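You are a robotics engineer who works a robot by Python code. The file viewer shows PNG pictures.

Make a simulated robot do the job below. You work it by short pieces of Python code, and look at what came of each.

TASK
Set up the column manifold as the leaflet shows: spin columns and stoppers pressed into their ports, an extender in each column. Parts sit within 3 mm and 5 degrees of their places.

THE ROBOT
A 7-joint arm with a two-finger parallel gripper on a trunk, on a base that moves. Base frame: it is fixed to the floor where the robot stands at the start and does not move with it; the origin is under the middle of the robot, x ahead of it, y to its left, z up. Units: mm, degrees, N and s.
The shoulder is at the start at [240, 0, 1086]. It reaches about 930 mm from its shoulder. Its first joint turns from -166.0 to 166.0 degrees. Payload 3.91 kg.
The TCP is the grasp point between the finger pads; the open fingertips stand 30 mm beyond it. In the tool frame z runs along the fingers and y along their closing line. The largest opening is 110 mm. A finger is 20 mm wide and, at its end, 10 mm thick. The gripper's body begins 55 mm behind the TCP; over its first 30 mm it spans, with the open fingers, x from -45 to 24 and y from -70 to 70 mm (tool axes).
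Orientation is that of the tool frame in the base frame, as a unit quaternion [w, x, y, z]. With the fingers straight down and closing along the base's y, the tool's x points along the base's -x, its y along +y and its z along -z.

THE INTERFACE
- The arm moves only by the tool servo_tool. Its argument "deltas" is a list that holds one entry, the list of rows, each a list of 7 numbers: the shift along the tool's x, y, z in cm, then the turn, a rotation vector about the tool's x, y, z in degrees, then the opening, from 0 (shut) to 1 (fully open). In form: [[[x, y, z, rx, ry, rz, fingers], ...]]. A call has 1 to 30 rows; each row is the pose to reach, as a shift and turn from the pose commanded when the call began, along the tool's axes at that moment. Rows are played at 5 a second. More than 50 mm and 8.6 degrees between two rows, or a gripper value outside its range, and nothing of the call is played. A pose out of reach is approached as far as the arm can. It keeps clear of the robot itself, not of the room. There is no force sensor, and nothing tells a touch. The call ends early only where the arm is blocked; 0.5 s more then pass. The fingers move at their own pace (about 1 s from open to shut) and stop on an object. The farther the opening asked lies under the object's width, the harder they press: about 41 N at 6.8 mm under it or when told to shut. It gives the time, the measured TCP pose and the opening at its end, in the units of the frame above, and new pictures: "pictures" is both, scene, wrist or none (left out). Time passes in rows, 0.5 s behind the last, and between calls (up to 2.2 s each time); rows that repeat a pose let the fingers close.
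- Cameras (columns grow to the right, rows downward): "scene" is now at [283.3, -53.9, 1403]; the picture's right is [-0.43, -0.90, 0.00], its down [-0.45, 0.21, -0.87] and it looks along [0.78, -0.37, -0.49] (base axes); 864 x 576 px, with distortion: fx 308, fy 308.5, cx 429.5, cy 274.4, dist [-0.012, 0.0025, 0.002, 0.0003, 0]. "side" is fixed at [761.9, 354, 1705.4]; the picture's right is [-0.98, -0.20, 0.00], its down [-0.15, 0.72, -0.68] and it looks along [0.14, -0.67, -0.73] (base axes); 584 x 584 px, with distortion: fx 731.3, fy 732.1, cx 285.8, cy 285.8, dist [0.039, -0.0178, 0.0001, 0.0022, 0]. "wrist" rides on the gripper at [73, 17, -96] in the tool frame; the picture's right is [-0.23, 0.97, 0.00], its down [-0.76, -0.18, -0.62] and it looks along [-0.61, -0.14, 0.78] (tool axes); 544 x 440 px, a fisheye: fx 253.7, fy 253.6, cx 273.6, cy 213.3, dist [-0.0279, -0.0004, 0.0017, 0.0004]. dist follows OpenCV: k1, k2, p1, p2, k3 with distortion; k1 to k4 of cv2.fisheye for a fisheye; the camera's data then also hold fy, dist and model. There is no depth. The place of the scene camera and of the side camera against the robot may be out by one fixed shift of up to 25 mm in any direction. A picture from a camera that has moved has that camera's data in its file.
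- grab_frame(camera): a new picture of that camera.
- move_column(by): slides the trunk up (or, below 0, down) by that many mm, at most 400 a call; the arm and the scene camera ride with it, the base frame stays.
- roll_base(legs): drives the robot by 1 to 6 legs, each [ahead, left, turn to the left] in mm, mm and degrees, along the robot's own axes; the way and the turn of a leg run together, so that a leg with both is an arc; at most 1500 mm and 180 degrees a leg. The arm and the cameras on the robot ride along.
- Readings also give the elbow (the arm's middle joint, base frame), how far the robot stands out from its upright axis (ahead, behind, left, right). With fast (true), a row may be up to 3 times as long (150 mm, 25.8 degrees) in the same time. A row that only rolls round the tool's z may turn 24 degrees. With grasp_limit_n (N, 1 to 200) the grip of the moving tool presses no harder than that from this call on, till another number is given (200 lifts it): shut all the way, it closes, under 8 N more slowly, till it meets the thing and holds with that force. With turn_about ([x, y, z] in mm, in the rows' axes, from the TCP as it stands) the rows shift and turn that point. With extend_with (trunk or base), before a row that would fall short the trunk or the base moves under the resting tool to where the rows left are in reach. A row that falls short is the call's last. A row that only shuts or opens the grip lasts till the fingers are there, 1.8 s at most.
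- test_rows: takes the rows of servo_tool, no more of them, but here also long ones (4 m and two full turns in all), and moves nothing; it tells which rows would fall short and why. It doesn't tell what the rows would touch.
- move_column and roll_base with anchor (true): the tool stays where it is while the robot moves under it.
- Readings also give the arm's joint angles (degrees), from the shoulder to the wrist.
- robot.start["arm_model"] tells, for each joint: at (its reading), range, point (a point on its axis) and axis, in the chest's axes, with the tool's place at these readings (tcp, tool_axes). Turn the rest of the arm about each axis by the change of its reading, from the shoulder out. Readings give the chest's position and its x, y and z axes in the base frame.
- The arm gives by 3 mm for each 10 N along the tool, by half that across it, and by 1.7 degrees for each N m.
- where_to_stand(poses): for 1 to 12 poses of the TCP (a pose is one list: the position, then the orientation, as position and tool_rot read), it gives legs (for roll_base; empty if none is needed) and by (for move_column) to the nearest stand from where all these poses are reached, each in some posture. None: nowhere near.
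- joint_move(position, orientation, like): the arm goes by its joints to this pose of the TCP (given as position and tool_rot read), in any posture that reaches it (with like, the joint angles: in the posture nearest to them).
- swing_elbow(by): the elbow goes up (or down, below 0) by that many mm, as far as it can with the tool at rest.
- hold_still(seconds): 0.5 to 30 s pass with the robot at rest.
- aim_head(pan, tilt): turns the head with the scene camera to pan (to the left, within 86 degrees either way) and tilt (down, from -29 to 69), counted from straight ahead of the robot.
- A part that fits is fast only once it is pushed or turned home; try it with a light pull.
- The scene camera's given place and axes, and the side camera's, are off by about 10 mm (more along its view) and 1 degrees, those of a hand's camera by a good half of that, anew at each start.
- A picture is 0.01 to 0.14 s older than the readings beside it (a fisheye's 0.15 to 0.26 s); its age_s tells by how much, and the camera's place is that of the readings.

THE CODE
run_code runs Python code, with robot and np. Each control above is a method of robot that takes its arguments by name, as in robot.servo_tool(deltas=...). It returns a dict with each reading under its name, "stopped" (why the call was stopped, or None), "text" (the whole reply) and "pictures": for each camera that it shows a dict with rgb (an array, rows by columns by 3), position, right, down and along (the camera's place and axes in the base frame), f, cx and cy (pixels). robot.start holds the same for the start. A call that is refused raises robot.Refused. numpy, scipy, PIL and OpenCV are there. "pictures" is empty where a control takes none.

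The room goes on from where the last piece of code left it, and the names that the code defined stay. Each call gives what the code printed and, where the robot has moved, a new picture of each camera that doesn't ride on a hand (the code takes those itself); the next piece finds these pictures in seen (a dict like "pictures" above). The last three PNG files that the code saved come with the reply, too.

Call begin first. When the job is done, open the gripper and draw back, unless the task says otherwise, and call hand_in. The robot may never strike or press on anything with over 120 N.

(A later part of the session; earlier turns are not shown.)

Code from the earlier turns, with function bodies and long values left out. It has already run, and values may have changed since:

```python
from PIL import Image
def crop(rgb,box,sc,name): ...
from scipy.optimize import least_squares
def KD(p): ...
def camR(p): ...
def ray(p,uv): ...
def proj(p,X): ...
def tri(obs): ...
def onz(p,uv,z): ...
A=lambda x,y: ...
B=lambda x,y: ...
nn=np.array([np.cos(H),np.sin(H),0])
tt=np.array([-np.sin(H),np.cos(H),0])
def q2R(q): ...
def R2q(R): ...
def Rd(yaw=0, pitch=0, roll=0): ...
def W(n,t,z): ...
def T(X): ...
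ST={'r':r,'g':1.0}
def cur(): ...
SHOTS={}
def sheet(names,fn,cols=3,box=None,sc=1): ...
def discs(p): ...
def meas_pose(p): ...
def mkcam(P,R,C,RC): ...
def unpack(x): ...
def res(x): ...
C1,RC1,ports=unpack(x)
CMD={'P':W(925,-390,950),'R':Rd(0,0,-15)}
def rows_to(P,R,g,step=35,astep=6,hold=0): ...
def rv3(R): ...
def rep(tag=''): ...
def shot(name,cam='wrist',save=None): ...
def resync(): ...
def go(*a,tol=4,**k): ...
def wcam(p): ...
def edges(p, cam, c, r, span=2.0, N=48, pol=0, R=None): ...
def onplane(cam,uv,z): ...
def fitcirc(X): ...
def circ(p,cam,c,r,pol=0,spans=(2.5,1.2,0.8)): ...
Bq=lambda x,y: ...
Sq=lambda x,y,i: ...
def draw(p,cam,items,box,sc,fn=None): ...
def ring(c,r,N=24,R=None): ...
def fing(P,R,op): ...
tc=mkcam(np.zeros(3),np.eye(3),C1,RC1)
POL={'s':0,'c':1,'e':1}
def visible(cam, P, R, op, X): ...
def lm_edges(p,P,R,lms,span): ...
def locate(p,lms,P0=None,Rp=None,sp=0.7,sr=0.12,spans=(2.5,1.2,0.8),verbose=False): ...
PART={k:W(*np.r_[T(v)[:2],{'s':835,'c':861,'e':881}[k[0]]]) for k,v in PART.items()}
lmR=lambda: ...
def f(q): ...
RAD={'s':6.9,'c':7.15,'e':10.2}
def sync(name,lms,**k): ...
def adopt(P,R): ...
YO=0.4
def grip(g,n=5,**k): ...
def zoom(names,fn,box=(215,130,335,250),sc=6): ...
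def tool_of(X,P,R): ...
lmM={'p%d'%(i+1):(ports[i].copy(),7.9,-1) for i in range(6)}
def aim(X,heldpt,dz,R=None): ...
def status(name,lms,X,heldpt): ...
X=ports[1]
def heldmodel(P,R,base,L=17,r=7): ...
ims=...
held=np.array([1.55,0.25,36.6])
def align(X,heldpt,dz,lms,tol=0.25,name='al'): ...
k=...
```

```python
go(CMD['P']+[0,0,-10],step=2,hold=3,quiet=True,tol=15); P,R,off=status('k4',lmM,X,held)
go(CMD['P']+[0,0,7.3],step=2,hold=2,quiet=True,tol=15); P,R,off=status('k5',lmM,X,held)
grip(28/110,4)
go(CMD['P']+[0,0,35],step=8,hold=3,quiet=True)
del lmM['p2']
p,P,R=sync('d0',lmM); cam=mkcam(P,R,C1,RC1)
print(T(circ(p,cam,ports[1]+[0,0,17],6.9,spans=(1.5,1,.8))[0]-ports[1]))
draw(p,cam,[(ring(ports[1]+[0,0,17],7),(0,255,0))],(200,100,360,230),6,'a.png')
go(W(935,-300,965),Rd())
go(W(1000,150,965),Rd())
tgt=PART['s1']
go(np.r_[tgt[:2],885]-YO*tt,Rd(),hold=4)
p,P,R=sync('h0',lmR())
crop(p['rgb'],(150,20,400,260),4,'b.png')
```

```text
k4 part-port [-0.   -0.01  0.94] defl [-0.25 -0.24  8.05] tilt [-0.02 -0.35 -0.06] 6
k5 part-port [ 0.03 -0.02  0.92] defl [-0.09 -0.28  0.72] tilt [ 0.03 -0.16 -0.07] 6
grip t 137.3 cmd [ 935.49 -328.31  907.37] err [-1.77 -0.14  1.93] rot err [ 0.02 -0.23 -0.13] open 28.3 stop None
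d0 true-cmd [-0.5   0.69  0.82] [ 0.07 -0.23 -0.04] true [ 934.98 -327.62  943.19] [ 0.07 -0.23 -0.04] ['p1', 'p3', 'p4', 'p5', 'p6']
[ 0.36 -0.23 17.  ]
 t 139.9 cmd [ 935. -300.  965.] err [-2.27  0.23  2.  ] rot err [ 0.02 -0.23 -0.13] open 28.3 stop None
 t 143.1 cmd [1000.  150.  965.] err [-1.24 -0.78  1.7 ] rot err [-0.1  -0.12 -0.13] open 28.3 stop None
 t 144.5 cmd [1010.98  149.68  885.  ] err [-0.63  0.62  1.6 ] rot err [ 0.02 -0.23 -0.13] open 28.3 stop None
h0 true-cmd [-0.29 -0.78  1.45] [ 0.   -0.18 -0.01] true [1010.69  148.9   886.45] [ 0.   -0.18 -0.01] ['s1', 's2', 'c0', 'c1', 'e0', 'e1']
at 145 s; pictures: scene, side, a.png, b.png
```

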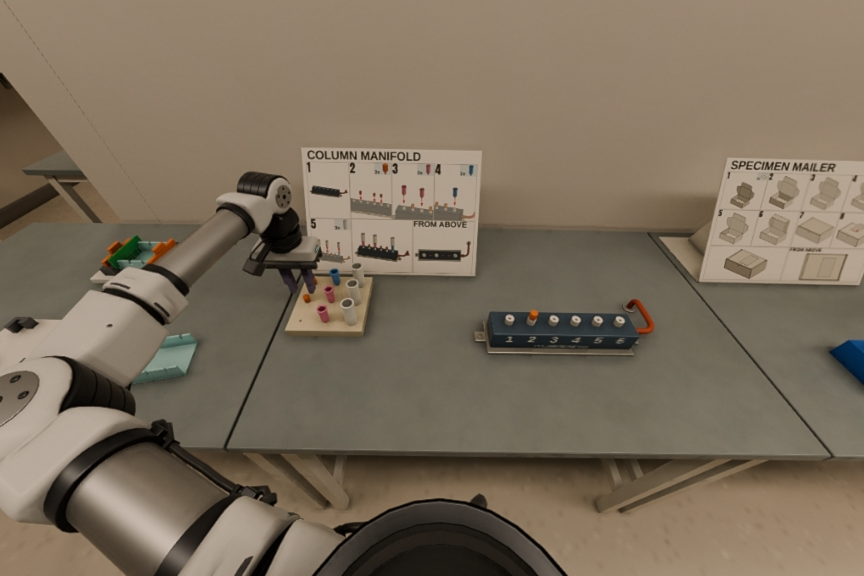

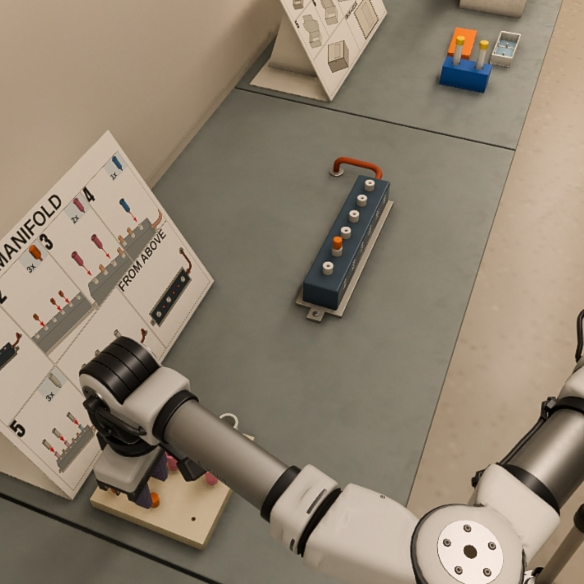

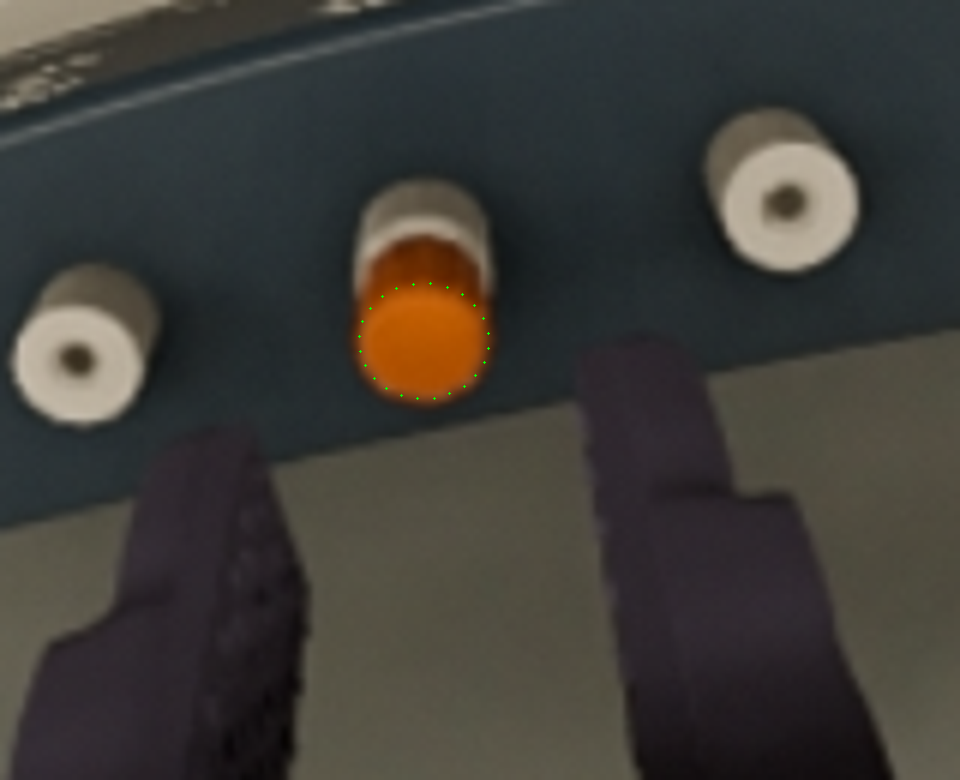

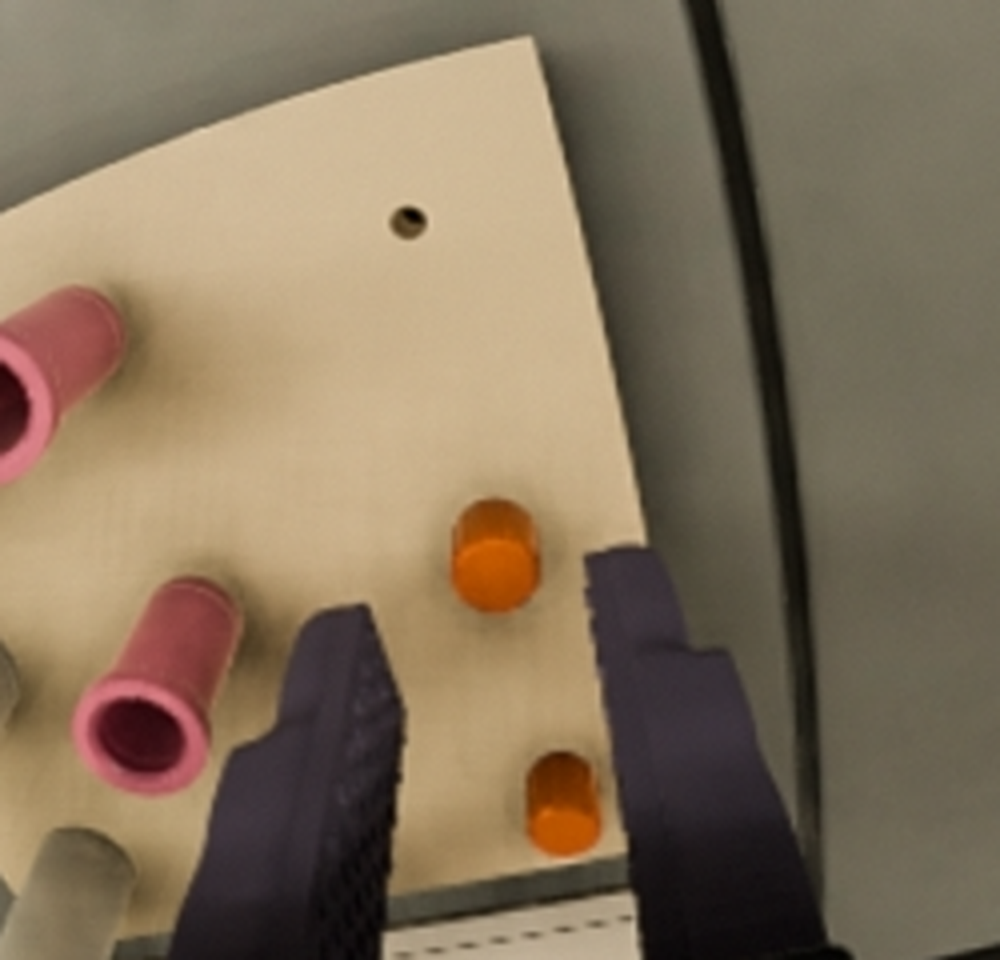

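```python
HOLES={'hs0':(np.r_[956.27*nn[:2]+149.9*tt[:2],822],2.55,1)}
lmR=lambda: {**{k:(v,RAD[k[0]],POL[k[0]]) for k,v in PART.items()},**HOLES}
def approach(key,zg,op,zh=None):
    tgt=PART[key]; 
    p,P,R=sync('h0',lmR()); CMD['P']=P.copy()
    go(np.r_[tgt[:2],tgt[2]+34]-YO*tt,Rd(),g=op/110,hold=3,step=10,quiet=True)
    p,P,R=sync('h1',lmR()); e=P-CMD['P']
    go(np.r_[tgt[:2],zg]-YO*tt-0.6*e,Rd(),hold=3,step=6,quiet=True)
    p,P,R=sync('h2',lmR()); e=P-(np.r_[tgt[:2],zg]-YO*tt)
    if np.abs(e).max()>0.6:
        go(CMD['P']-0.7*e,hold=3,quiet=True); p,P,R=sync('h2',lmR())
    return P,R
def take(key,F,lift=45):
    tgt=PART.pop(key)
    grip(0,6,grasp_limit_n=F)
    p,P,R=sync('g0',lmR())
    base=tool_of(np.r_[tgt[:2],822],P,R); print('base in tool',base,'top',tool_of(tgt,P,R))
    go(CMD['P']+[0,0,15],step=3,hold=1,quiet=True); shot('g1')
    go(CMD['P']+[0,0,lift-15],step=8,hold=3,quiet=True); shot('g2')
    return tgt,base
def strip(names,base,fn,L=17,r=7,box=(240,135,305,225),sc=4):
    ims=[draw(SHOTS[n_],tc,heldmodel(np.zeros(3),np.eye(3),base,L,r),box,sc) for n_ in names]
    im=Image.fromarray(np.hstack(ims)); im.save(fn)
approach('s1',856,28)
tgt,held=take('s1',20)
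HOLES['hs1']=(np.r_[tgt[:2],822],2.55,1)
go(np.r_[tgt[:2],965],Rd(),step=15,hold=2); shot('g3')
go(W(945,-200,965),Rd(),step=20,hold=2); shot('g4')
go(np.r_[ports[3][:2],950],Rd(),step=20,hold=3); shot('g5')
strip(['h2','g0','g1','g2','g3','g4','g5'],held,'s1.png')
```

```text
h0 true-cmd [-0.23 -0.8   1.5 ] [ 0.03 -0.18 -0.04] true [1010.75  148.88  886.5 ] [ 0.03 -0.18 -0.04] ['s1', 's2', 'c0', 'c1', 'e0', 'e1', 'hs0']
h1 true-cmd [-0.45 -0.21 -0.12] [ 0.04 -0.17 -0.07] true [1010.53  149.47  872.78] [ 0.04 -0.17 -0.07] ['s1', 's2', 'c0', 'c1', 'e0', 'e1', 'hs0']
h2 true-cmd [-0.84  0.67 -0.28] [-0.01 -0.13 -0.01] true [1010.41  150.47  855.79] [-0.01 -0.13 -0.01] ['s1', 'c0', 'c1', 'e0', 'e1', 'hs0']
h2 true-cmd [-1.08  0.03 -0.38] [-0.04 -0.1  -0.1 ] true [1010.57  149.27  855.84] [-0.04 -0.1  -0.1 ] ['s1', 's2', 'c0', 'c1', 'e0', 'e1', 'hs0']
grip t 150.2 cmd [1011.65  149.25  856.22] err [-1.93  1.14 -0.62] rot err [ 0.02 -0.23 -0.13] open 12.8 stop None
g0 true-cmd [-1.05  0.07 -0.3 ] [ 0.   -0.12 -0.1 ] true [1010.6   149.31  855.92] [ 0.   -0.12 -0.1 ] ['c0', 'c1', 'e0', 'e1', 'hs0']
base in tool [-0.3   0.76 33.92] top [-0.34  0.76 17.02]
 t 154.5 cmd [1010.98  150.08  965.  ] err [-1.06  0.95 -0.2 ] rot err [ 0.02 -0.23 -0.13] open 12.8 stop None
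 t 158.7 cmd [ 945. -200.  965.] err [-2.47  0.45 -1.6 ] rot err [ 0.02 -0.23 -0.13] open 12.8 stop None
 t 161.5 cmd [ 933.81 -416.66  950.  ] err [-0.45  0.97 -0.4 ] rot err [ 0.02 -0.23 -0.13] open 12.8 stop None
at 162 s; pictures: scene, side, s1.png
```

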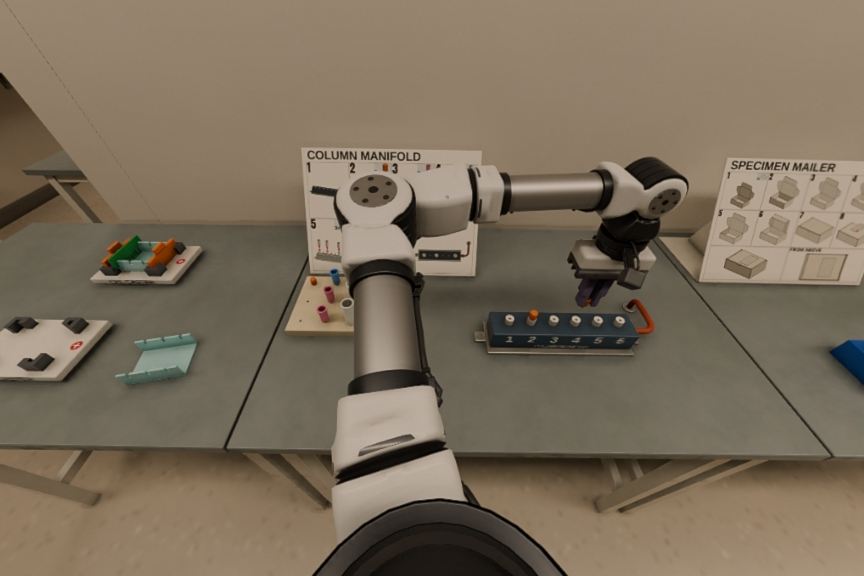

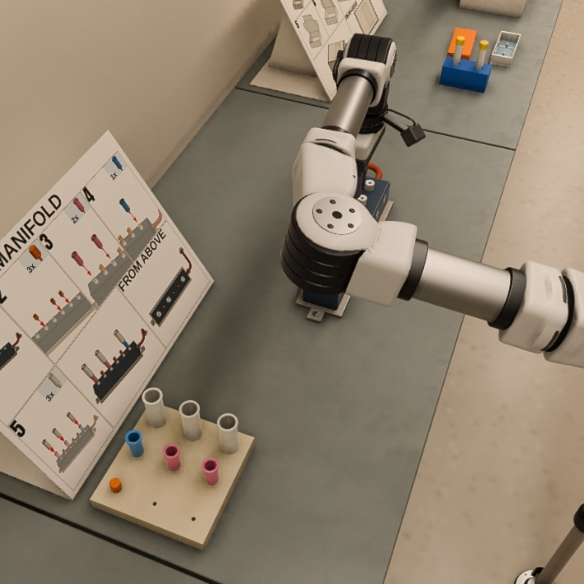

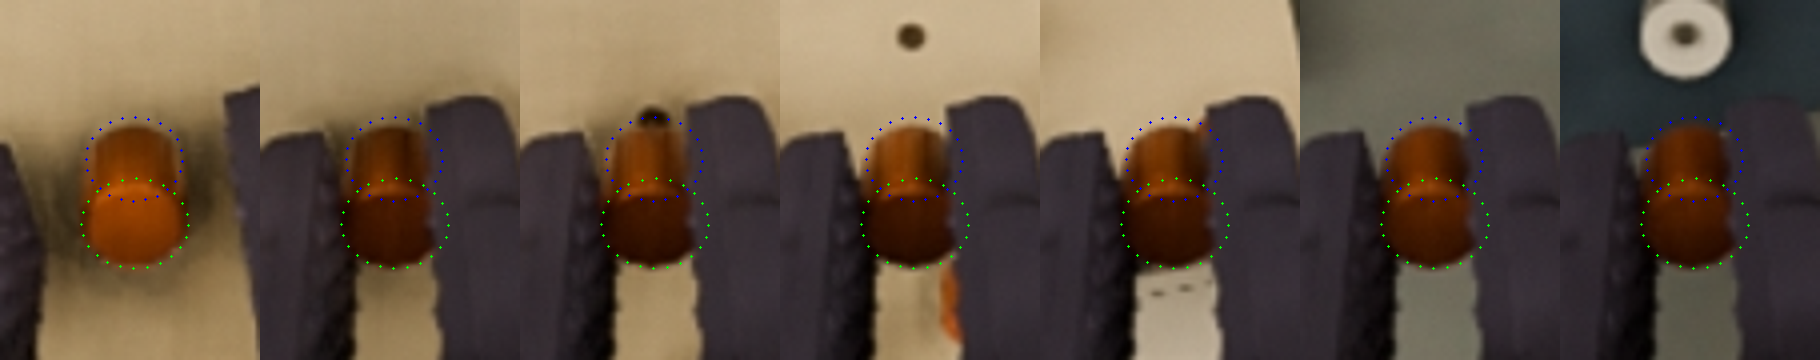

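```python
held[1]=0.25
def align(X,heldpt,dz,lms,tol=0.35,name='al'):
    p,P,R=sync('i0',lms); CMD['P']=P.copy()
    go(aim(X,heldpt,dz),Rd(),step=8,hold=3,quiet=True)
    P,R,off=status(name,lms,X,heldpt)
    for it in range(4):
        if np.hypot(*off[:2])<tol: break
        go(CMD['P']-0.6*W(off[0],off[1],0),hold=3,quiet=True); P,R,off=status(name,lms,X,heldpt)
    return P,R,off
def lower(X,heldpt,lms,first,stepz=2,nmax=10,dmax=2.5):
    ns=[]
    if first:
        go(CMD['P']+[0,0,-first],step=2,hold=3,quiet=True,tol=15); P,R,off=status('j0',lms,X,heldpt); ns.append('j0')
    for k in range(1,nmax+1):
        if ns and (P-CMD['P'])[2]>dmax: break
        go(CMD['P']+[0,0,-stepz],step=1,hold=3,quiet=True,tol=15); P,R,off=status('j%d'%k,lms,X,heldpt); ns.append('j%d'%k)
    return P,R,off,ns
X=ports[3]
lmM['t2']=(ports[1]+[0,0,17.7],7.2,0)
P,R,off=align(X,held,13,lmM)
P,R,off,ns=lower(X,held,lmM,5)
strip(['al']+ns,held,'s2.png')
```

```text
i0 true-cmd [ 0.26  0.49 -1.1 ] [ 0.04 -0.24 -0.03] true [ 934.07 -416.17  948.9 ] [ 0.04 -0.24 -0.03] ['p1', 'p3', 'p4', 'p5', 'p6', 't2']
al part-port [-0.16  0.23 12.53] defl [-0.29  0.21 -0.47] tilt [ 0.03 -0.22 -0.06] 6
j0 part-port [-0.11  0.09  7.65] defl [-0.2   0.09 -0.35] tilt [ 0.01 -0.15 -0.08] 6
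j1 part-port [-0.13  0.13  5.79] defl [-0.25  0.14 -0.22] tilt [-0.01 -0.2  -0.08] 6
j2 part-port [-0.25 -0.28  3.8 ] defl [-0.37 -0.32 -0.2 ] tilt [ 0.06 -0.2  -0.08] 6
j3 part-port [-0.27 -0.27  2.06] defl [-0.39 -0.27  0.05] tilt [-0.01 -0.19 -0.09] 6
j4 part-port [-0.38 -0.02  1.16] defl [-0.49 -0.03  1.16] tilt [ 0.03 -0.19 -0.07] 6
j5 part-port [-0.37 -0.02  1.15] defl [-0.52  0.    3.15] tilt [-0.03 -0.25 -0.06] 6
at 170 s; pictures: scene, side, s2.png
```

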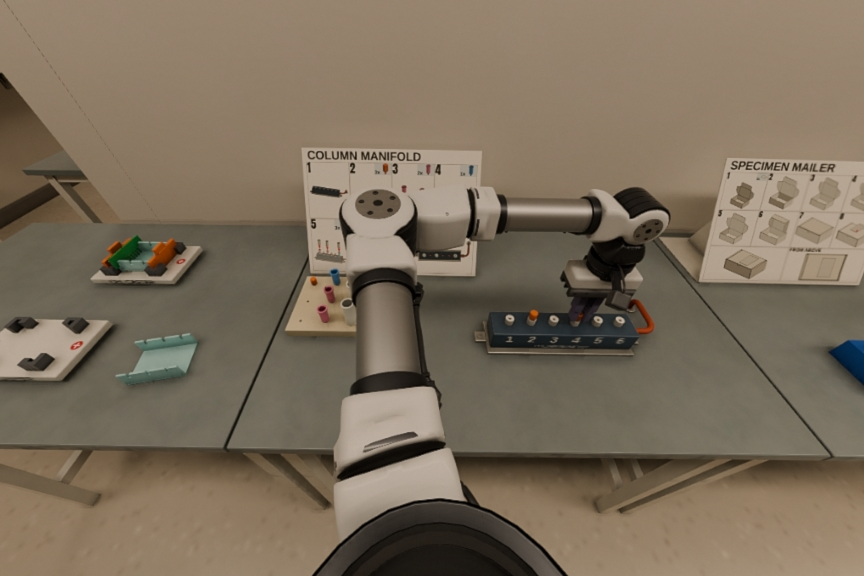

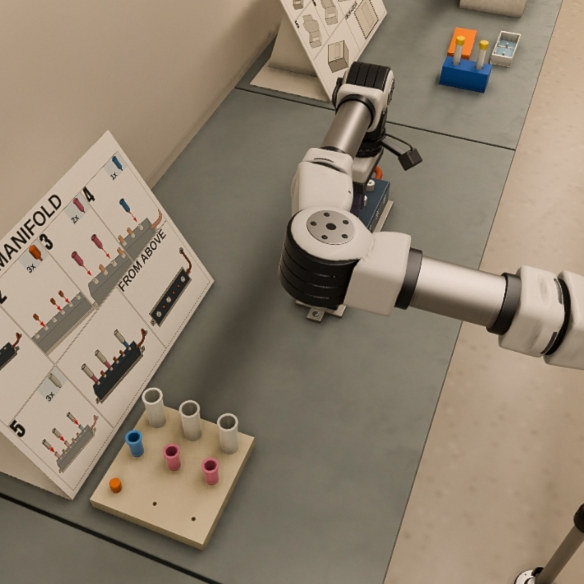

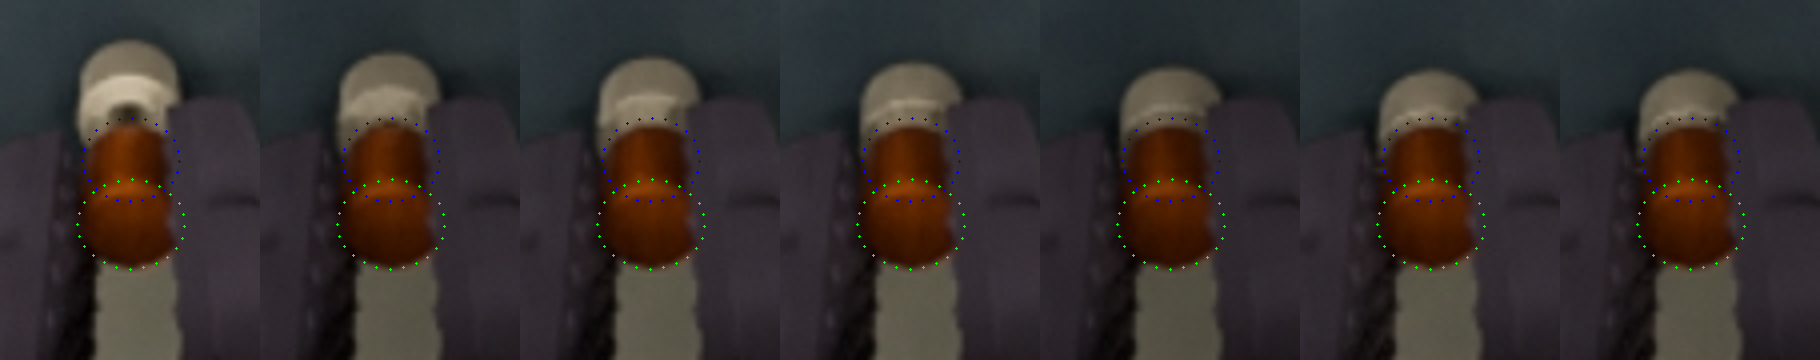

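```python
def setdefl(d,name,lms,X,heldpt,P):
    dz=(P-CMD['P'])[2]-d
    go(CMD['P']+[0,0,dz],step=1.5,hold=3,quiet=True,tol=20); return status(name,lms,X,heldpt)
def press(X,heldpt,lms,P,d=9.5,pull=-1.8):
    grip(0,3,grasp_limit_n=200)
    P,R,o1=setdefl(d*0.65,'k0',lms,X,heldpt,P)
    P,R,o1=setdefl(d,'k1',lms,X,heldpt,P)
    P,R,o2=setdefl(0.3,'k2',lms,X,heldpt,P)
    P,R,o3=setdefl(pull,'k3',lms,X,heldpt,P)
    print('moved under pull',o3[2]-o2[2])
    P,R,o4=setdefl(d*0.85,'k4',lms,X,heldpt,P)
    P,R,o5=setdefl(0.5,'k5',lms,X,heldpt,P)
    return P,o3[2]-o2[2]
P,mv=press(X,held,lmM,P)
strip(['k%d'%i for i in range(6)],held,'s3.png')
```

```text
grip t 170.5 cmd [ 933.5  -416.91  902.49] err [-0.29  0.38  4.11] rot err [-0.09 -0.24 -0.13] open 12.5 stop None
k0 part-port [-0.37 -0.02  1.15] defl [-0.58  0.05  6.18] tilt [-0.12 -0.35 -0.06] 6
k1 part-port [-0.37 -0.04  1.15] defl [-0.65  0.06  9.49] tilt [-0.17 -0.47 -0.05] 6
k2 part-port [-0.36 -0.02  1.15] defl [-0.53  0.02  0.3 ] tilt [-0.07 -0.28 -0.06] 6
k3 part-port [-0.36  0.    1.2 ] defl [-0.51  0.03 -1.75] tilt [-0.05 -0.26 -0.07] 6
moved under pull 0.051425091711166715
k4 part-port [-0.36 -0.05  1.14] defl [-0.62  0.03  8.02] tilt [-0.13 -0.43 -0.05] 6
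k5 part-port [-0.36 -0.01  1.15] defl [-0.53  0.    0.51] tilt [-0.03 -0.29 -0.05] 6
at 180 s; pictures: scene, side, s3.png
```

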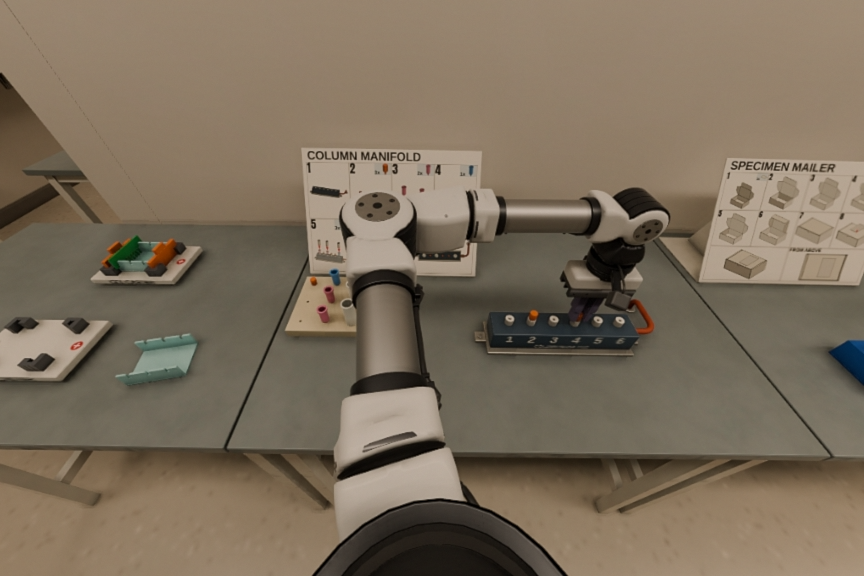

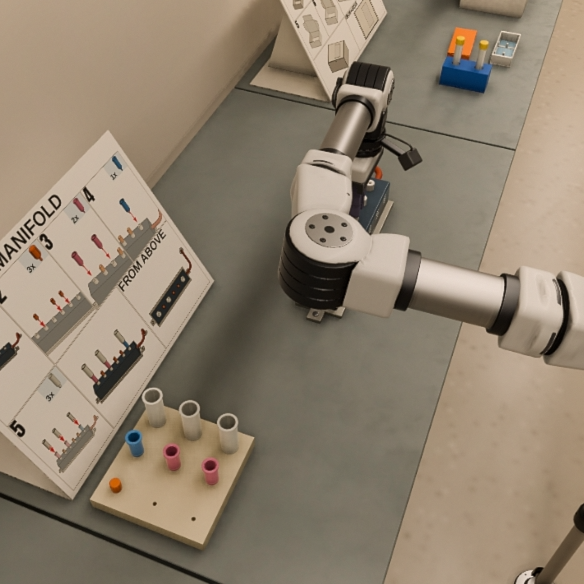

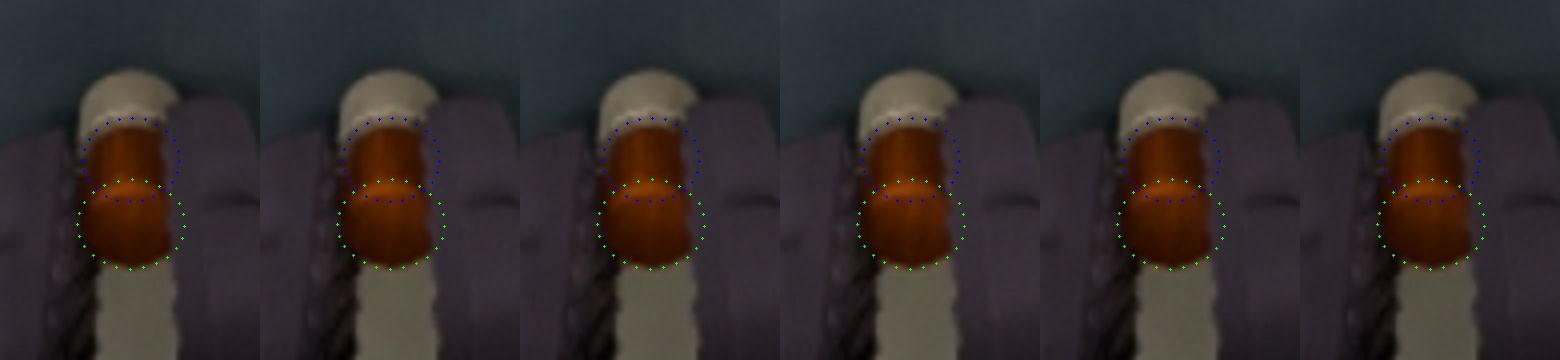

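```python
def release(op,up=40):
    grip(op/110,4)
    go(CMD['P']+[0,0,up],step=8,hold=3,quiet=True)
def to_rack(key,z=965,zh=None):
    tgt=PART[key]
    go(np.r_[CMD['P'][:2],max(z,CMD['P'][2])],Rd(),quiet=True)
    go(np.r_[tgt[:2],max(z,CMD['P'][2])],Rd(),quiet=True)
    go(np.r_[tgt[:2],tgt[2]+50]-YO*tt,Rd(),hold=4,step=25)
def carry(X,z,zend):
    go(np.r_[CMD['P'][:2],z],Rd(),step=15,hold=2,quiet=True); shot('g3')
    go(W(945,-190,z),Rd(),step=20,hold=0,quiet=True)
    go(np.r_[X[:2],z],Rd(),step=20,hold=2,quiet=True); shot('g4')
    go(np.r_[X[:2],zend],Rd(),step=15,hold=3); shot('g5')
release(28)
del lmM['p4']; lmM['t4']=(ports[3]+[0,0,17.7],7.2,0)
p,P,R=sync('d0',lmM,verbose=True)
draw(p,mkcam(P,R,C1,RC1),[(ring(c,r_),(0,255,0)) for c,r_,_ in lmM.values()],(120,90,440,230),4,'a.png')
to_rack('s2')
approach('s2',856,28)
tgt,held=take('s2',20)
HOLES['hs2']=(np.r_[tgt[:2],822],2.55,1)
X=ports[4]; carry(X,965,950)
held[1]=0.25
strip(['h2','g0','g1','g2','g3','g4','g5'],held,'s1.png')
```

```text
grip t 181.7 cmd [ 933.5  -416.91  905.12] err [-0.28  0.28  1.58] rot err [ 0.03 -0.34 -0.01] open 28.5 stop None
loc [ 0.23 -0.03 -0.06] [-0.05 -0.02 -0.06] {'p1': (48, np.float64(0.26)), 'p3': (48, np.float64(0.25)), 'p5': (48, np.float64(0.25)), 'p6': (48, np.float64(0.25)), 't2': (48, np.float64(-0.16)), 't4': (48, np.float64(-0.15))}
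d0 true-cmd [-0.84 -0.35  0.34] [-0.06 -0.3  -0.06] true [ 932.67 -417.25  945.47] [-0.06 -0.3  -0.06] ['p1', 'p3', 'p5', 'p6', 't2', 't4']
 t 189.7 cmd [1065.61  149.78  888.89] err [-1.92  0.56  2.01] rot err [-0.09 -0.24 -0.13] open 28.5 stop None
h0 true-cmd [-2.32  0.45  1.13] [ 0.05 -0.23 -0.03] true [1063.29  150.22  890.03] [ 0.05 -0.23 -0.03] ['s2', 'c0', 'c1', 'c2', 'e1', 'e2', 'hs1']
h1 true-cmd [ 0.28 -0.4  -0.07] [ 0.04 -0.26 -0.05] true [1065.89  149.38  872.83] [ 0.04 -0.26 -0.05] ['s2', 'c0', 'c1', 'c2', 'e1', 'e2', 'hs1']
h2 true-cmd [ 0.35 -0.51 -0.47] [-0.08 -0.27 -0.03] true [1065.79  149.51  855.57] [-0.08 -0.27 -0.03] ['s2', 'c1', 'c2', 'e1', 'e2', 'hs1']
grip t 194.5 cmd [1065.44  150.02  856.04] err [ 0.84  0.58 -0.04] rot err [-0.09 -0.24 -0.13] open 13.0 stop None
g0 true-cmd [ 0.37 -0.53 -0.34] [-0.02 -0.27 -0.07] true [1065.81  149.48  855.7 ] [-0.02 -0.27 -0.07] ['c1', 'c2', 'e1', 'e2', 'hs1']
base in tool [ 0.36  0.71 33.7 ] top [ 0.28  0.7  16.8 ]
 t 207.4 cmd [ 933.75 -460.84  950.  ] err [ 1.91 -0.36 -0.4 ] rot err [-0.09 -0.24 -0.13] open 13.0 stop None
at 207 s; pictures: scene, side, a.png, s1.png
```

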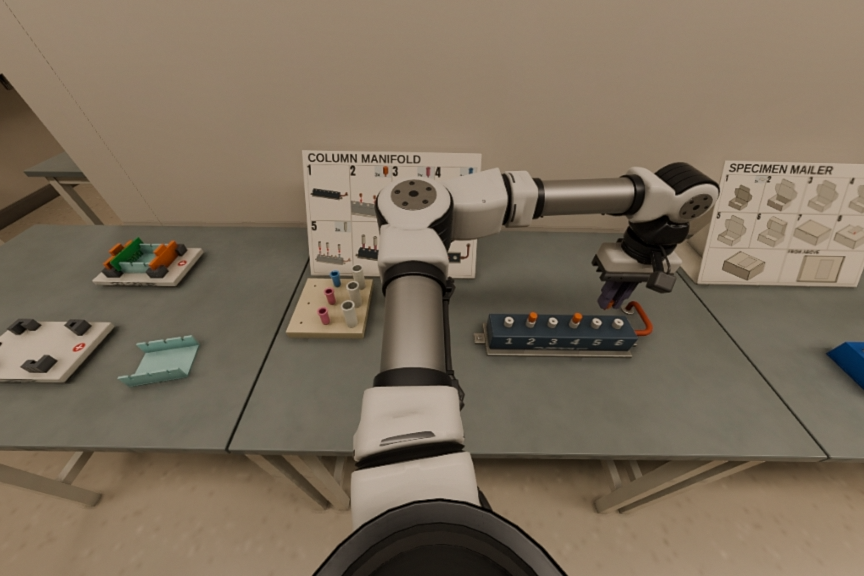

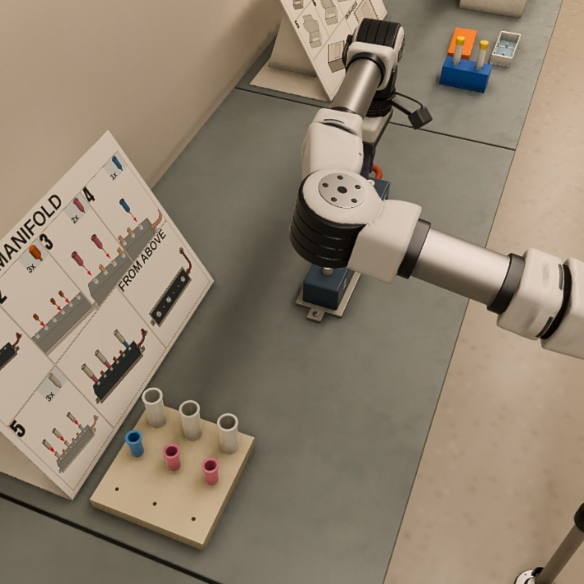

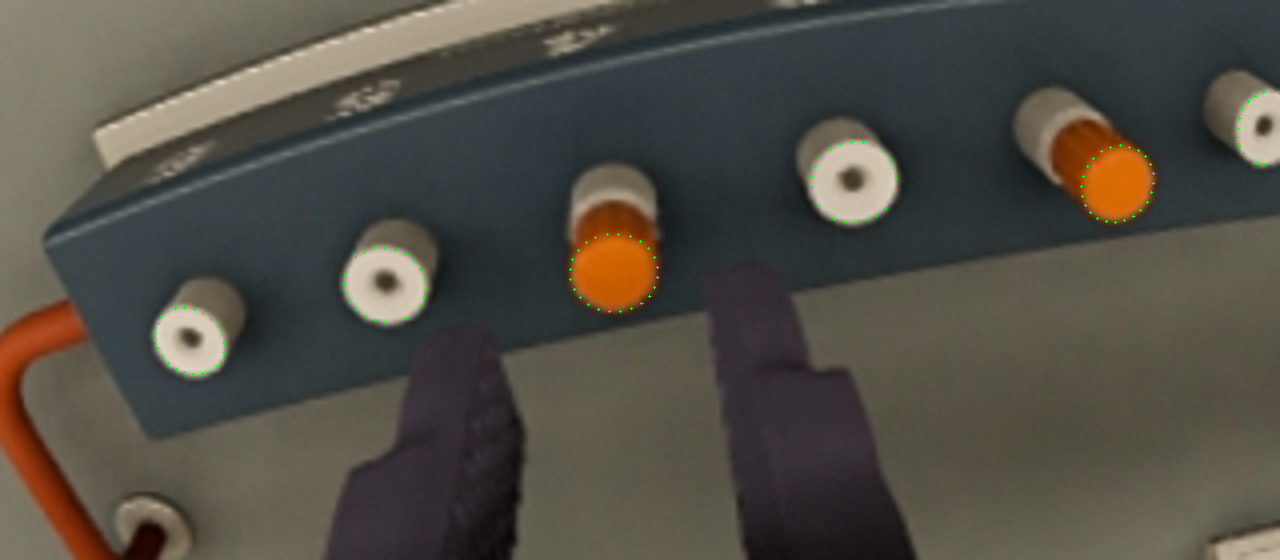

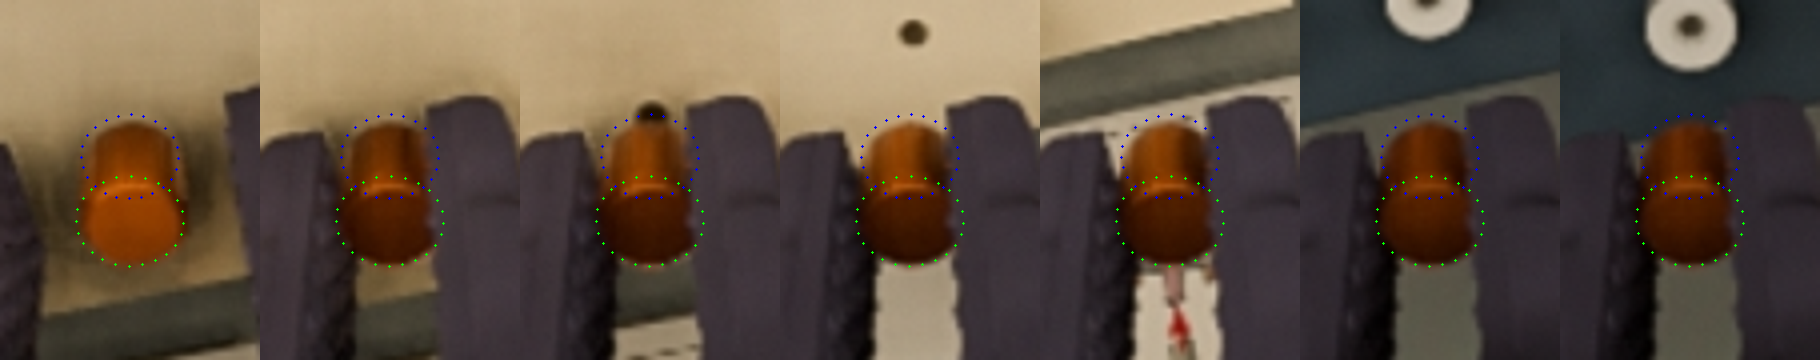

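```python
held[0]-=0.2
P,R,off=align(X,held,13,lmM)
P,R,off,ns=lower(X,held,lmM,5)
if off[2]<1.8:
    P,mv=press(X,held,lmM,P); ns+=['k1','k3']
strip(['al']+ns[-6:],held,'s2.png')
```

```text
i0 true-cmd [ 1.58 -0.83 -0.98] [-0.06 -0.28 -0.05] true [ 935.33 -461.67  949.02] [-0.06 -0.28 -0.05] ['p1', 'p3', 'p5', 'p6', 't2', 't4']
al part-port [ 0.26 -0.45 12.61] defl [ 0.14 -0.43 -0.39] tilt [-0.04 -0.2  -0.07] 6
al part-port [ 0.35  0.49 12.71] defl [ 0.38  0.24 -0.29] tilt [-0.05 -0.21 -0.07] 6
al part-port [ 0.36  0.47 12.7 ] defl [ 0.61  0.52 -0.3 ] tilt [-0.05 -0.2  -0.07] 6
al part-port [ 0.38 -0.48 12.59] defl [ 0.81 -0.16 -0.41] tilt [-0.04 -0.26 -0.06] 6
al part-port [-0.45  0.48 12.61] defl [ 0.22  0.52 -0.39] tilt [-0.04 -0.25 -0.03] 6
j0 part-port [-0.21  0.01  8.24] defl [0.46 0.05 0.24] tilt [-0.04 -0.23 -0.07] 6
j1 part-port [-0.13  0.02  6.17] defl [0.53 0.05 0.18] tilt [-0.02 -0.24 -0.06] 6
j2 part-port [-0.03  0.06  4.05] defl [0.65 0.1  0.05] tilt [-0.04 -0.23 -0.05] 6
j3 part-port [0.02 0.06 1.84] defl [ 0.7   0.1  -0.15] tilt [-0.03 -0.21 -0.06] 6
j4 part-port [-0.1  -0.01  0.96] defl [0.52 0.05 0.96] tilt [-0.09 -0.32 -0.04] 6
j5 part-port [-0.12  0.01  0.97] defl [0.47 0.09 2.97] tilt [-0.11 -0.37 -0.03] 6
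grip t 220.0 cmd [ 933.1  -461.1   902.27] err [0.16 0.79 3.93] rot err [-0.08 -0.35 -0.13] open 12.2 stop None
k0 part-port [-0.12 -0.02  0.95] defl [0.4  0.1  6.15] tilt [-0.18 -0.48 -0.02] 6
k1 part-port [-0.12 -0.04  0.94] defl [0.35 0.11 9.49] tilt [-0.24 -0.57 -0.01] 6
k2 part-port [-0.14 -0.03  0.96] defl [0.45 0.05 0.32] tilt [-0.11 -0.37 -0.03] 6
k3 part-port [-0.12 -0.04  0.99] defl [ 0.57  0.   -1.77] tilt [-0.04 -0.22 -0.03] 6
moved under pull 0.03073881883813101
k4 part-port [-0.12 -0.04  0.93] defl [0.37 0.08 8.01] tilt [-0.19 -0.55 -0.01] 6
k5 part-port [-0.13 -0.02  0.94] defl [0.45 0.06 0.51] tilt [-0.12 -0.39 -0.02] 6
at 230 s; pictures: scene, side, s2.png
```

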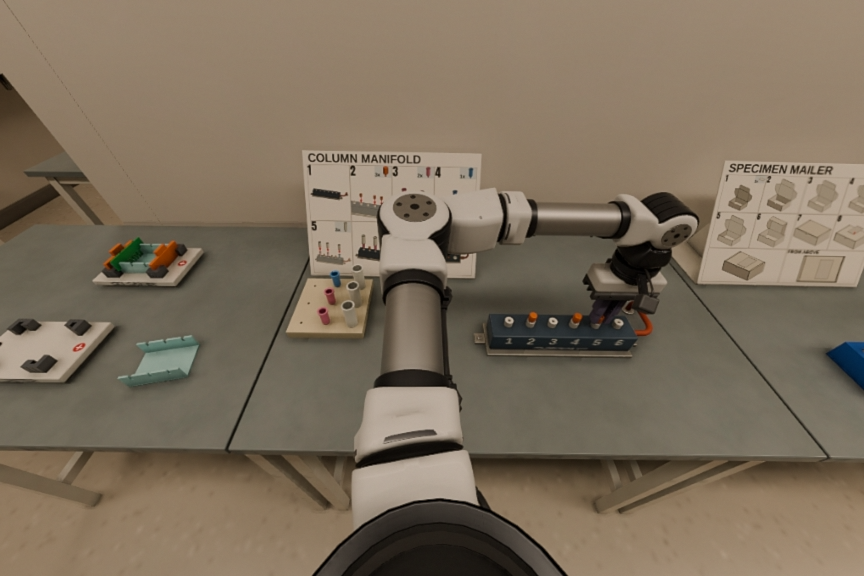

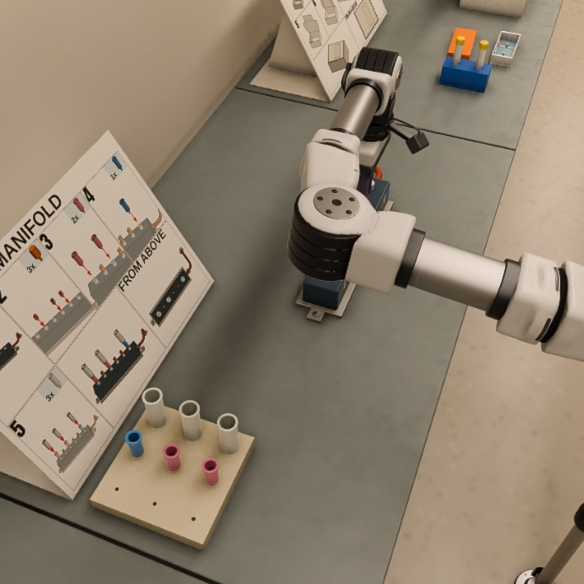

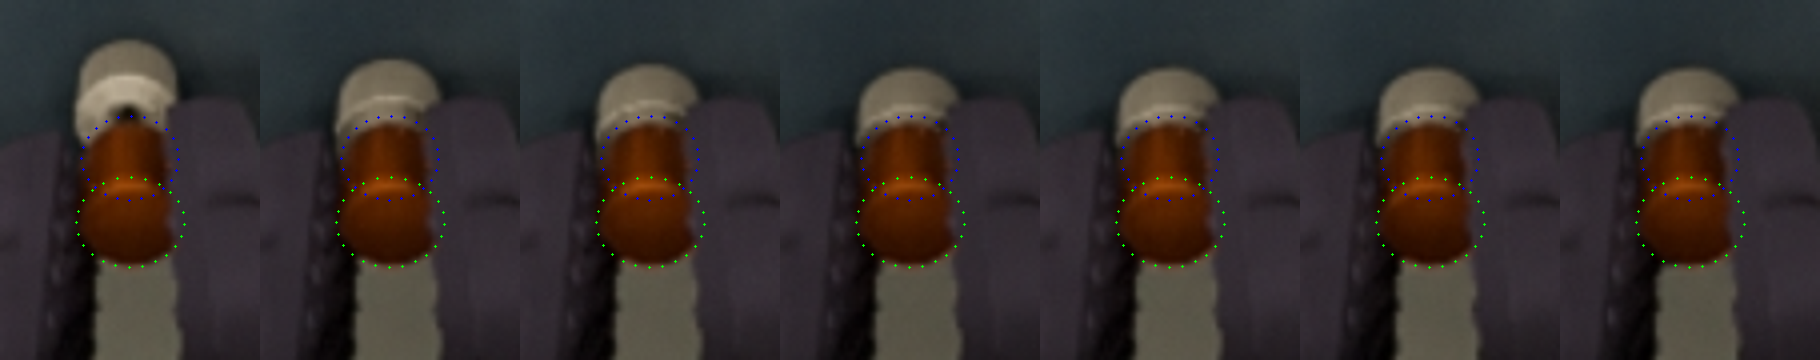

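```python
release(28)
del lmM['p5']; lmM['t5']=(ports[4]+[0,0,17.7],7.2,0)
p,P,R=sync('d0',lmM,verbose=True)
draw(p,mkcam(P,R,C1,RC1),[(ring(c,r_),(0,255,0)) for c,r_,_ in lmM.values()],(150,90,470,230),4,'a.png')
go(g=32/110,hold=2,quiet=True)
to_rack('c0')
approach('c0',866,32)
tgt,held=take('c0',20)
HOLES['hc0']=(np.r_[tgt[:2],822],2.55,1)
def stripc(names,base,fn,L=41,rt=7.15,rb=9,box=(235,115,315,255),sc=4):
    ims=[draw(SHOTS[n_],tc,[(ring(base,rb),(0,0,255)),(ring(base-[0,0,L],rt),(0,255,0))],box,sc) for n_ in names]
    im=Image.fromarray(np.hstack(ims)); im.save(fn)
stripc(['h2','g0','g1','g2'],held,'s1.png',sc=5)
```

```text
grip t 231.2 cmd [ 933.1 -461.1  904.7] err [0.16 0.79 1.5 ] rot err [-0.08 -0.35 -0.13] open 28.3 stop None
loc [-0.48 -0.57 -1.32] [-0.03  0.02  0.02] {'p1': (48, np.float64(0.25)), 'p3': (48, np.float64(0.24)), 'p6': (48, np.float64(0.27)), 't2': (48, np.float64(-0.14)), 't4': (48, np.float64(-0.17)), 't5': (48, np.float64(-0.16))}
d0 true-cmd [ 0.01  0.47 -0.09] [-0.14 -0.36 -0.07] true [ 933.12 -460.64  944.61] [-0.14 -0.36 -0.07] ['p1', 'p3', 'p6', 't2', 't4', 't5']
 t 239.7 cmd [956.25  94.74 913.03] err [-0.11 -0.63 -0.43] rot err [-0.07 -0.47 -0.01] open 32.5 stop None
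h0 true-cmd [-0.58 -0.08  0.12] [-0.14 -0.37 -0.06] true [955.67  94.66 913.15] [-0.14 -0.37 -0.06] ['c0', 'c1', 'e0', 'hs0', 'hs1']
h1 true-cmd [-0.01  0.16  0.43] [-0.09 -0.48  0.01] true [956.25  94.89 897.46] [-0.09 -0.48  0.01] ['c0', 'c1', 'e0', 'hs0', 'hs1']
h2 true-cmd [0.05 0.07 0.08] [-0.19 -0.43  0.05] true [956.31  94.71 865.82] [-0.19 -0.43  0.05] ['c0', 'e0', 'hs0', 'hs1']
grip t 244.7 cmd [956.26  94.64 865.74] err [0.96 0.88 1.16] rot err [-0.09 -0.24 -0.13] open 20.9 stop None
g0 true-cmd [0.62 0.05 0.37] [-0.13 -0.43  0.01] true [956.87  94.69 866.11] [-0.13 -0.43  0.01] ['e0', 'hs0', 'hs1']
base in tool [ 0.95  0.54 44.1 ] top [0.64 0.45 3.08]
at 248 s; pictures: scene, side, a.png, s1.png
```

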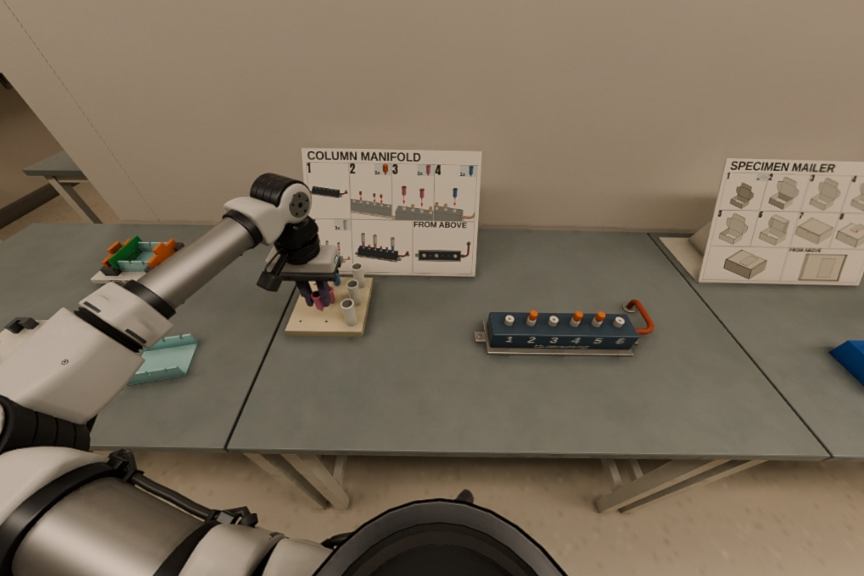

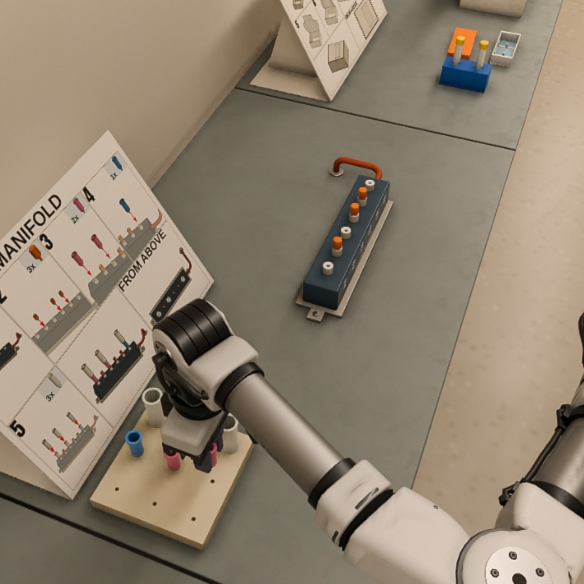

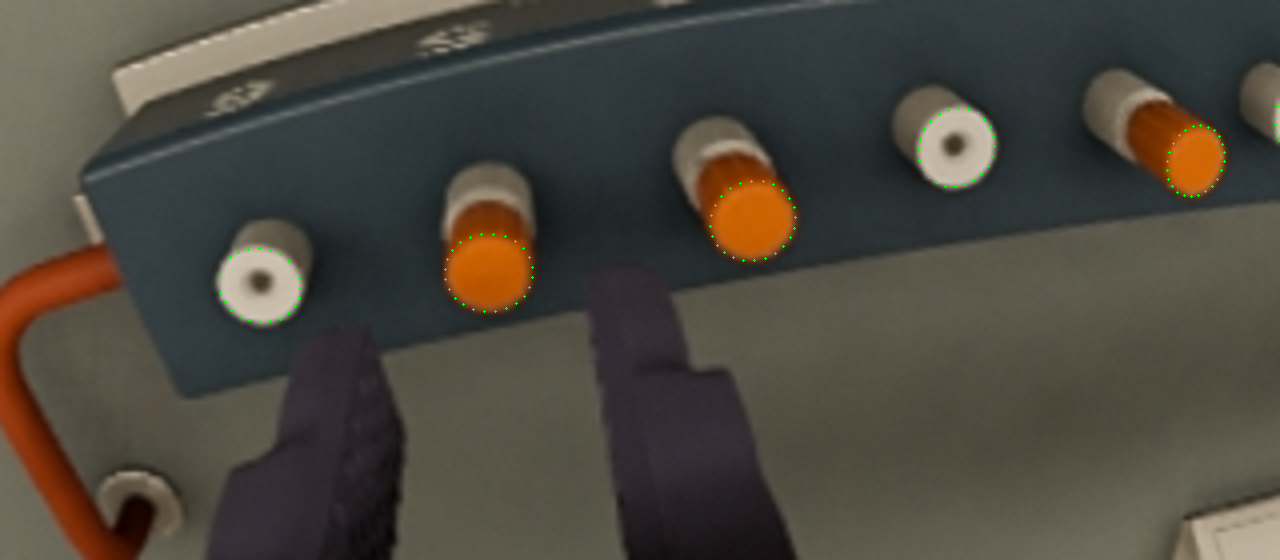

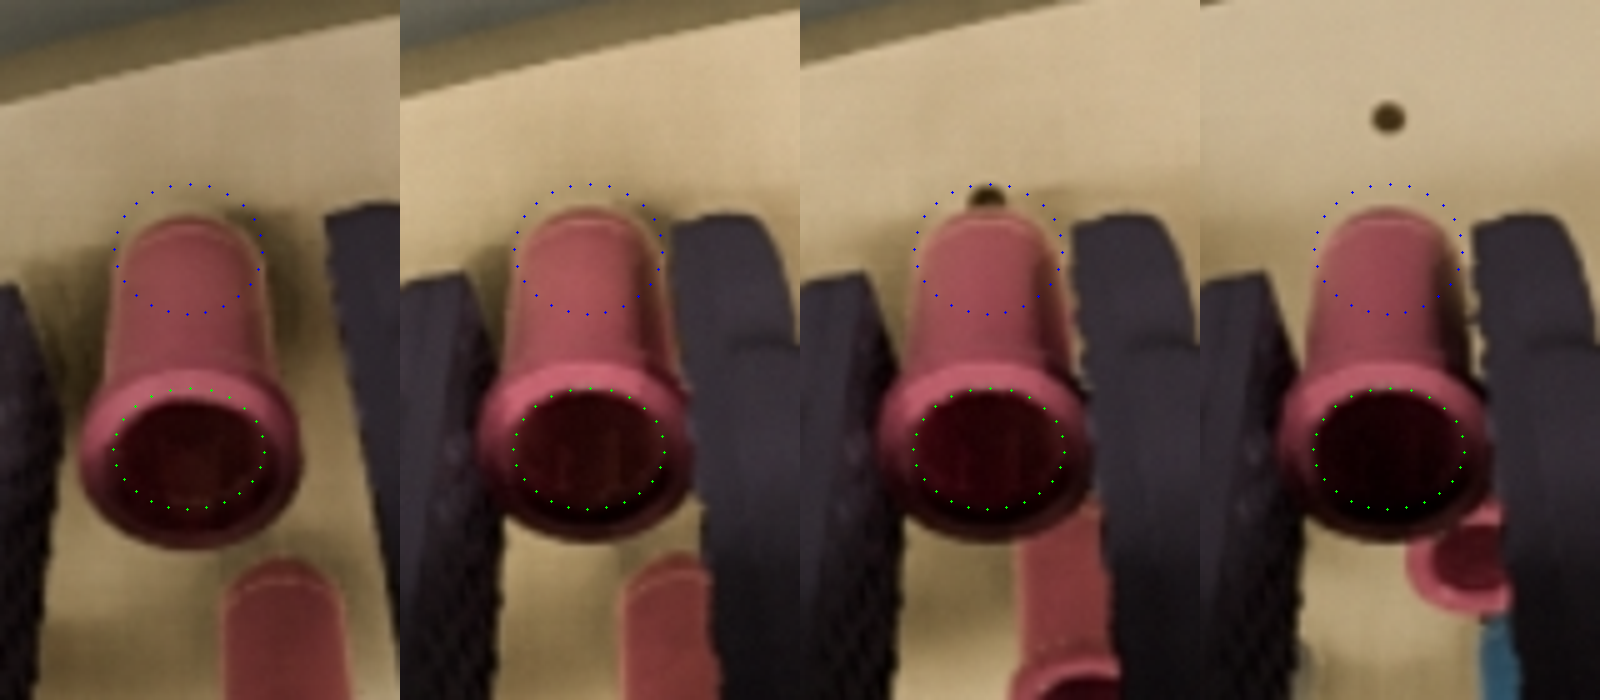

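```python
def arcfit(p,c,r,a0=-60,a1=60,span=1.5,pol=0,fixr=True,N=96):
    # fit circle (tool frame, plane z=c[2]) using arc facing the camera
    c=np.array(c,float)
    for sp in(span,0.9,0.7):
        uv,g=edges(p,tc,c,r,sp,N=N,pol=pol); Xp=onplane(tc,uv,c[2])
        a=np.degrees(np.arctan2(Xp[:,1]-c[1],Xp[:,0]-c[0]))-13; a=(a+180)%360-180
        m=(a>a0)&(a<a1); Xp=Xp[m]
        so=least_squares(lambda q:np.r_[np.linalg.norm(Xp[:,:2]-q[:2],axis=1)-q[2],(q[2]-r)*(30 if fixr else .01)],[*c[:2],r],loss='cauchy',f_scale=.15)
        c[:2]=so.x[:2]
    return np.r_[so.x,np.median(np.abs(so.fun)),len(Xp)]
def inhand(names,base,L,rt,rb):
    out=[]
    for n_ in names:
        a=arcfit(SHOTS[n_],base-[0,0,L],rt,-75,75,pol=1); b=arcfit(SHOTS[n_],base,rb,-65,65); print(n_,'top',a,'base',b); out.append((a,b))
    return out
X=ports[2]; carry(X,975,960)
inhand(['h2','g0','g1','g2','g3','g4','g5'],held,41,7.15,6.6)
stripc(['g2','g3','g4','g5'],held,'s1.png',rb=6.6,sc=5)
```

```text
t 256.1 cmd [ 933.86 -372.48  960.  ] err [-0.07  0.16  0.5 ] rot err [-0.08 -0.35 -0.13] open 20.9 stop None
h2 top [-0.02  0.26  7.15  0.12 40.  ] base [-0.6  -0.48  6.6   0.11 34.  ]
g0 top [ 1.02  0.32  7.15  0.11 40.  ] base [ 0.54  0.14  6.6   0.1  34.  ]
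g1 top [ 0.99  0.37  7.15  0.11 40.  ] base [ 0.65  0.21  6.6   0.09 34.  ]
g2 top [ 0.94  0.39  7.15  0.09 40.  ] base [ 0.57  0.12  6.6   0.14 34.  ]
g3 top [ 0.94  0.36  7.15  0.06 40.  ] base [ 0.54  0.27  6.6   0.09 34.  ]
g4 top [ 0.93  0.42  7.15  0.1  40.  ] base [ 1.1  -0.52  6.6   0.22 34.  ]
g5 top [ 0.93  0.44  7.15  0.09 40.  ] base [ 0.72  0.63  6.6   0.17 34.  ]
at 256 s; pictures: scene, side, s1.png
```

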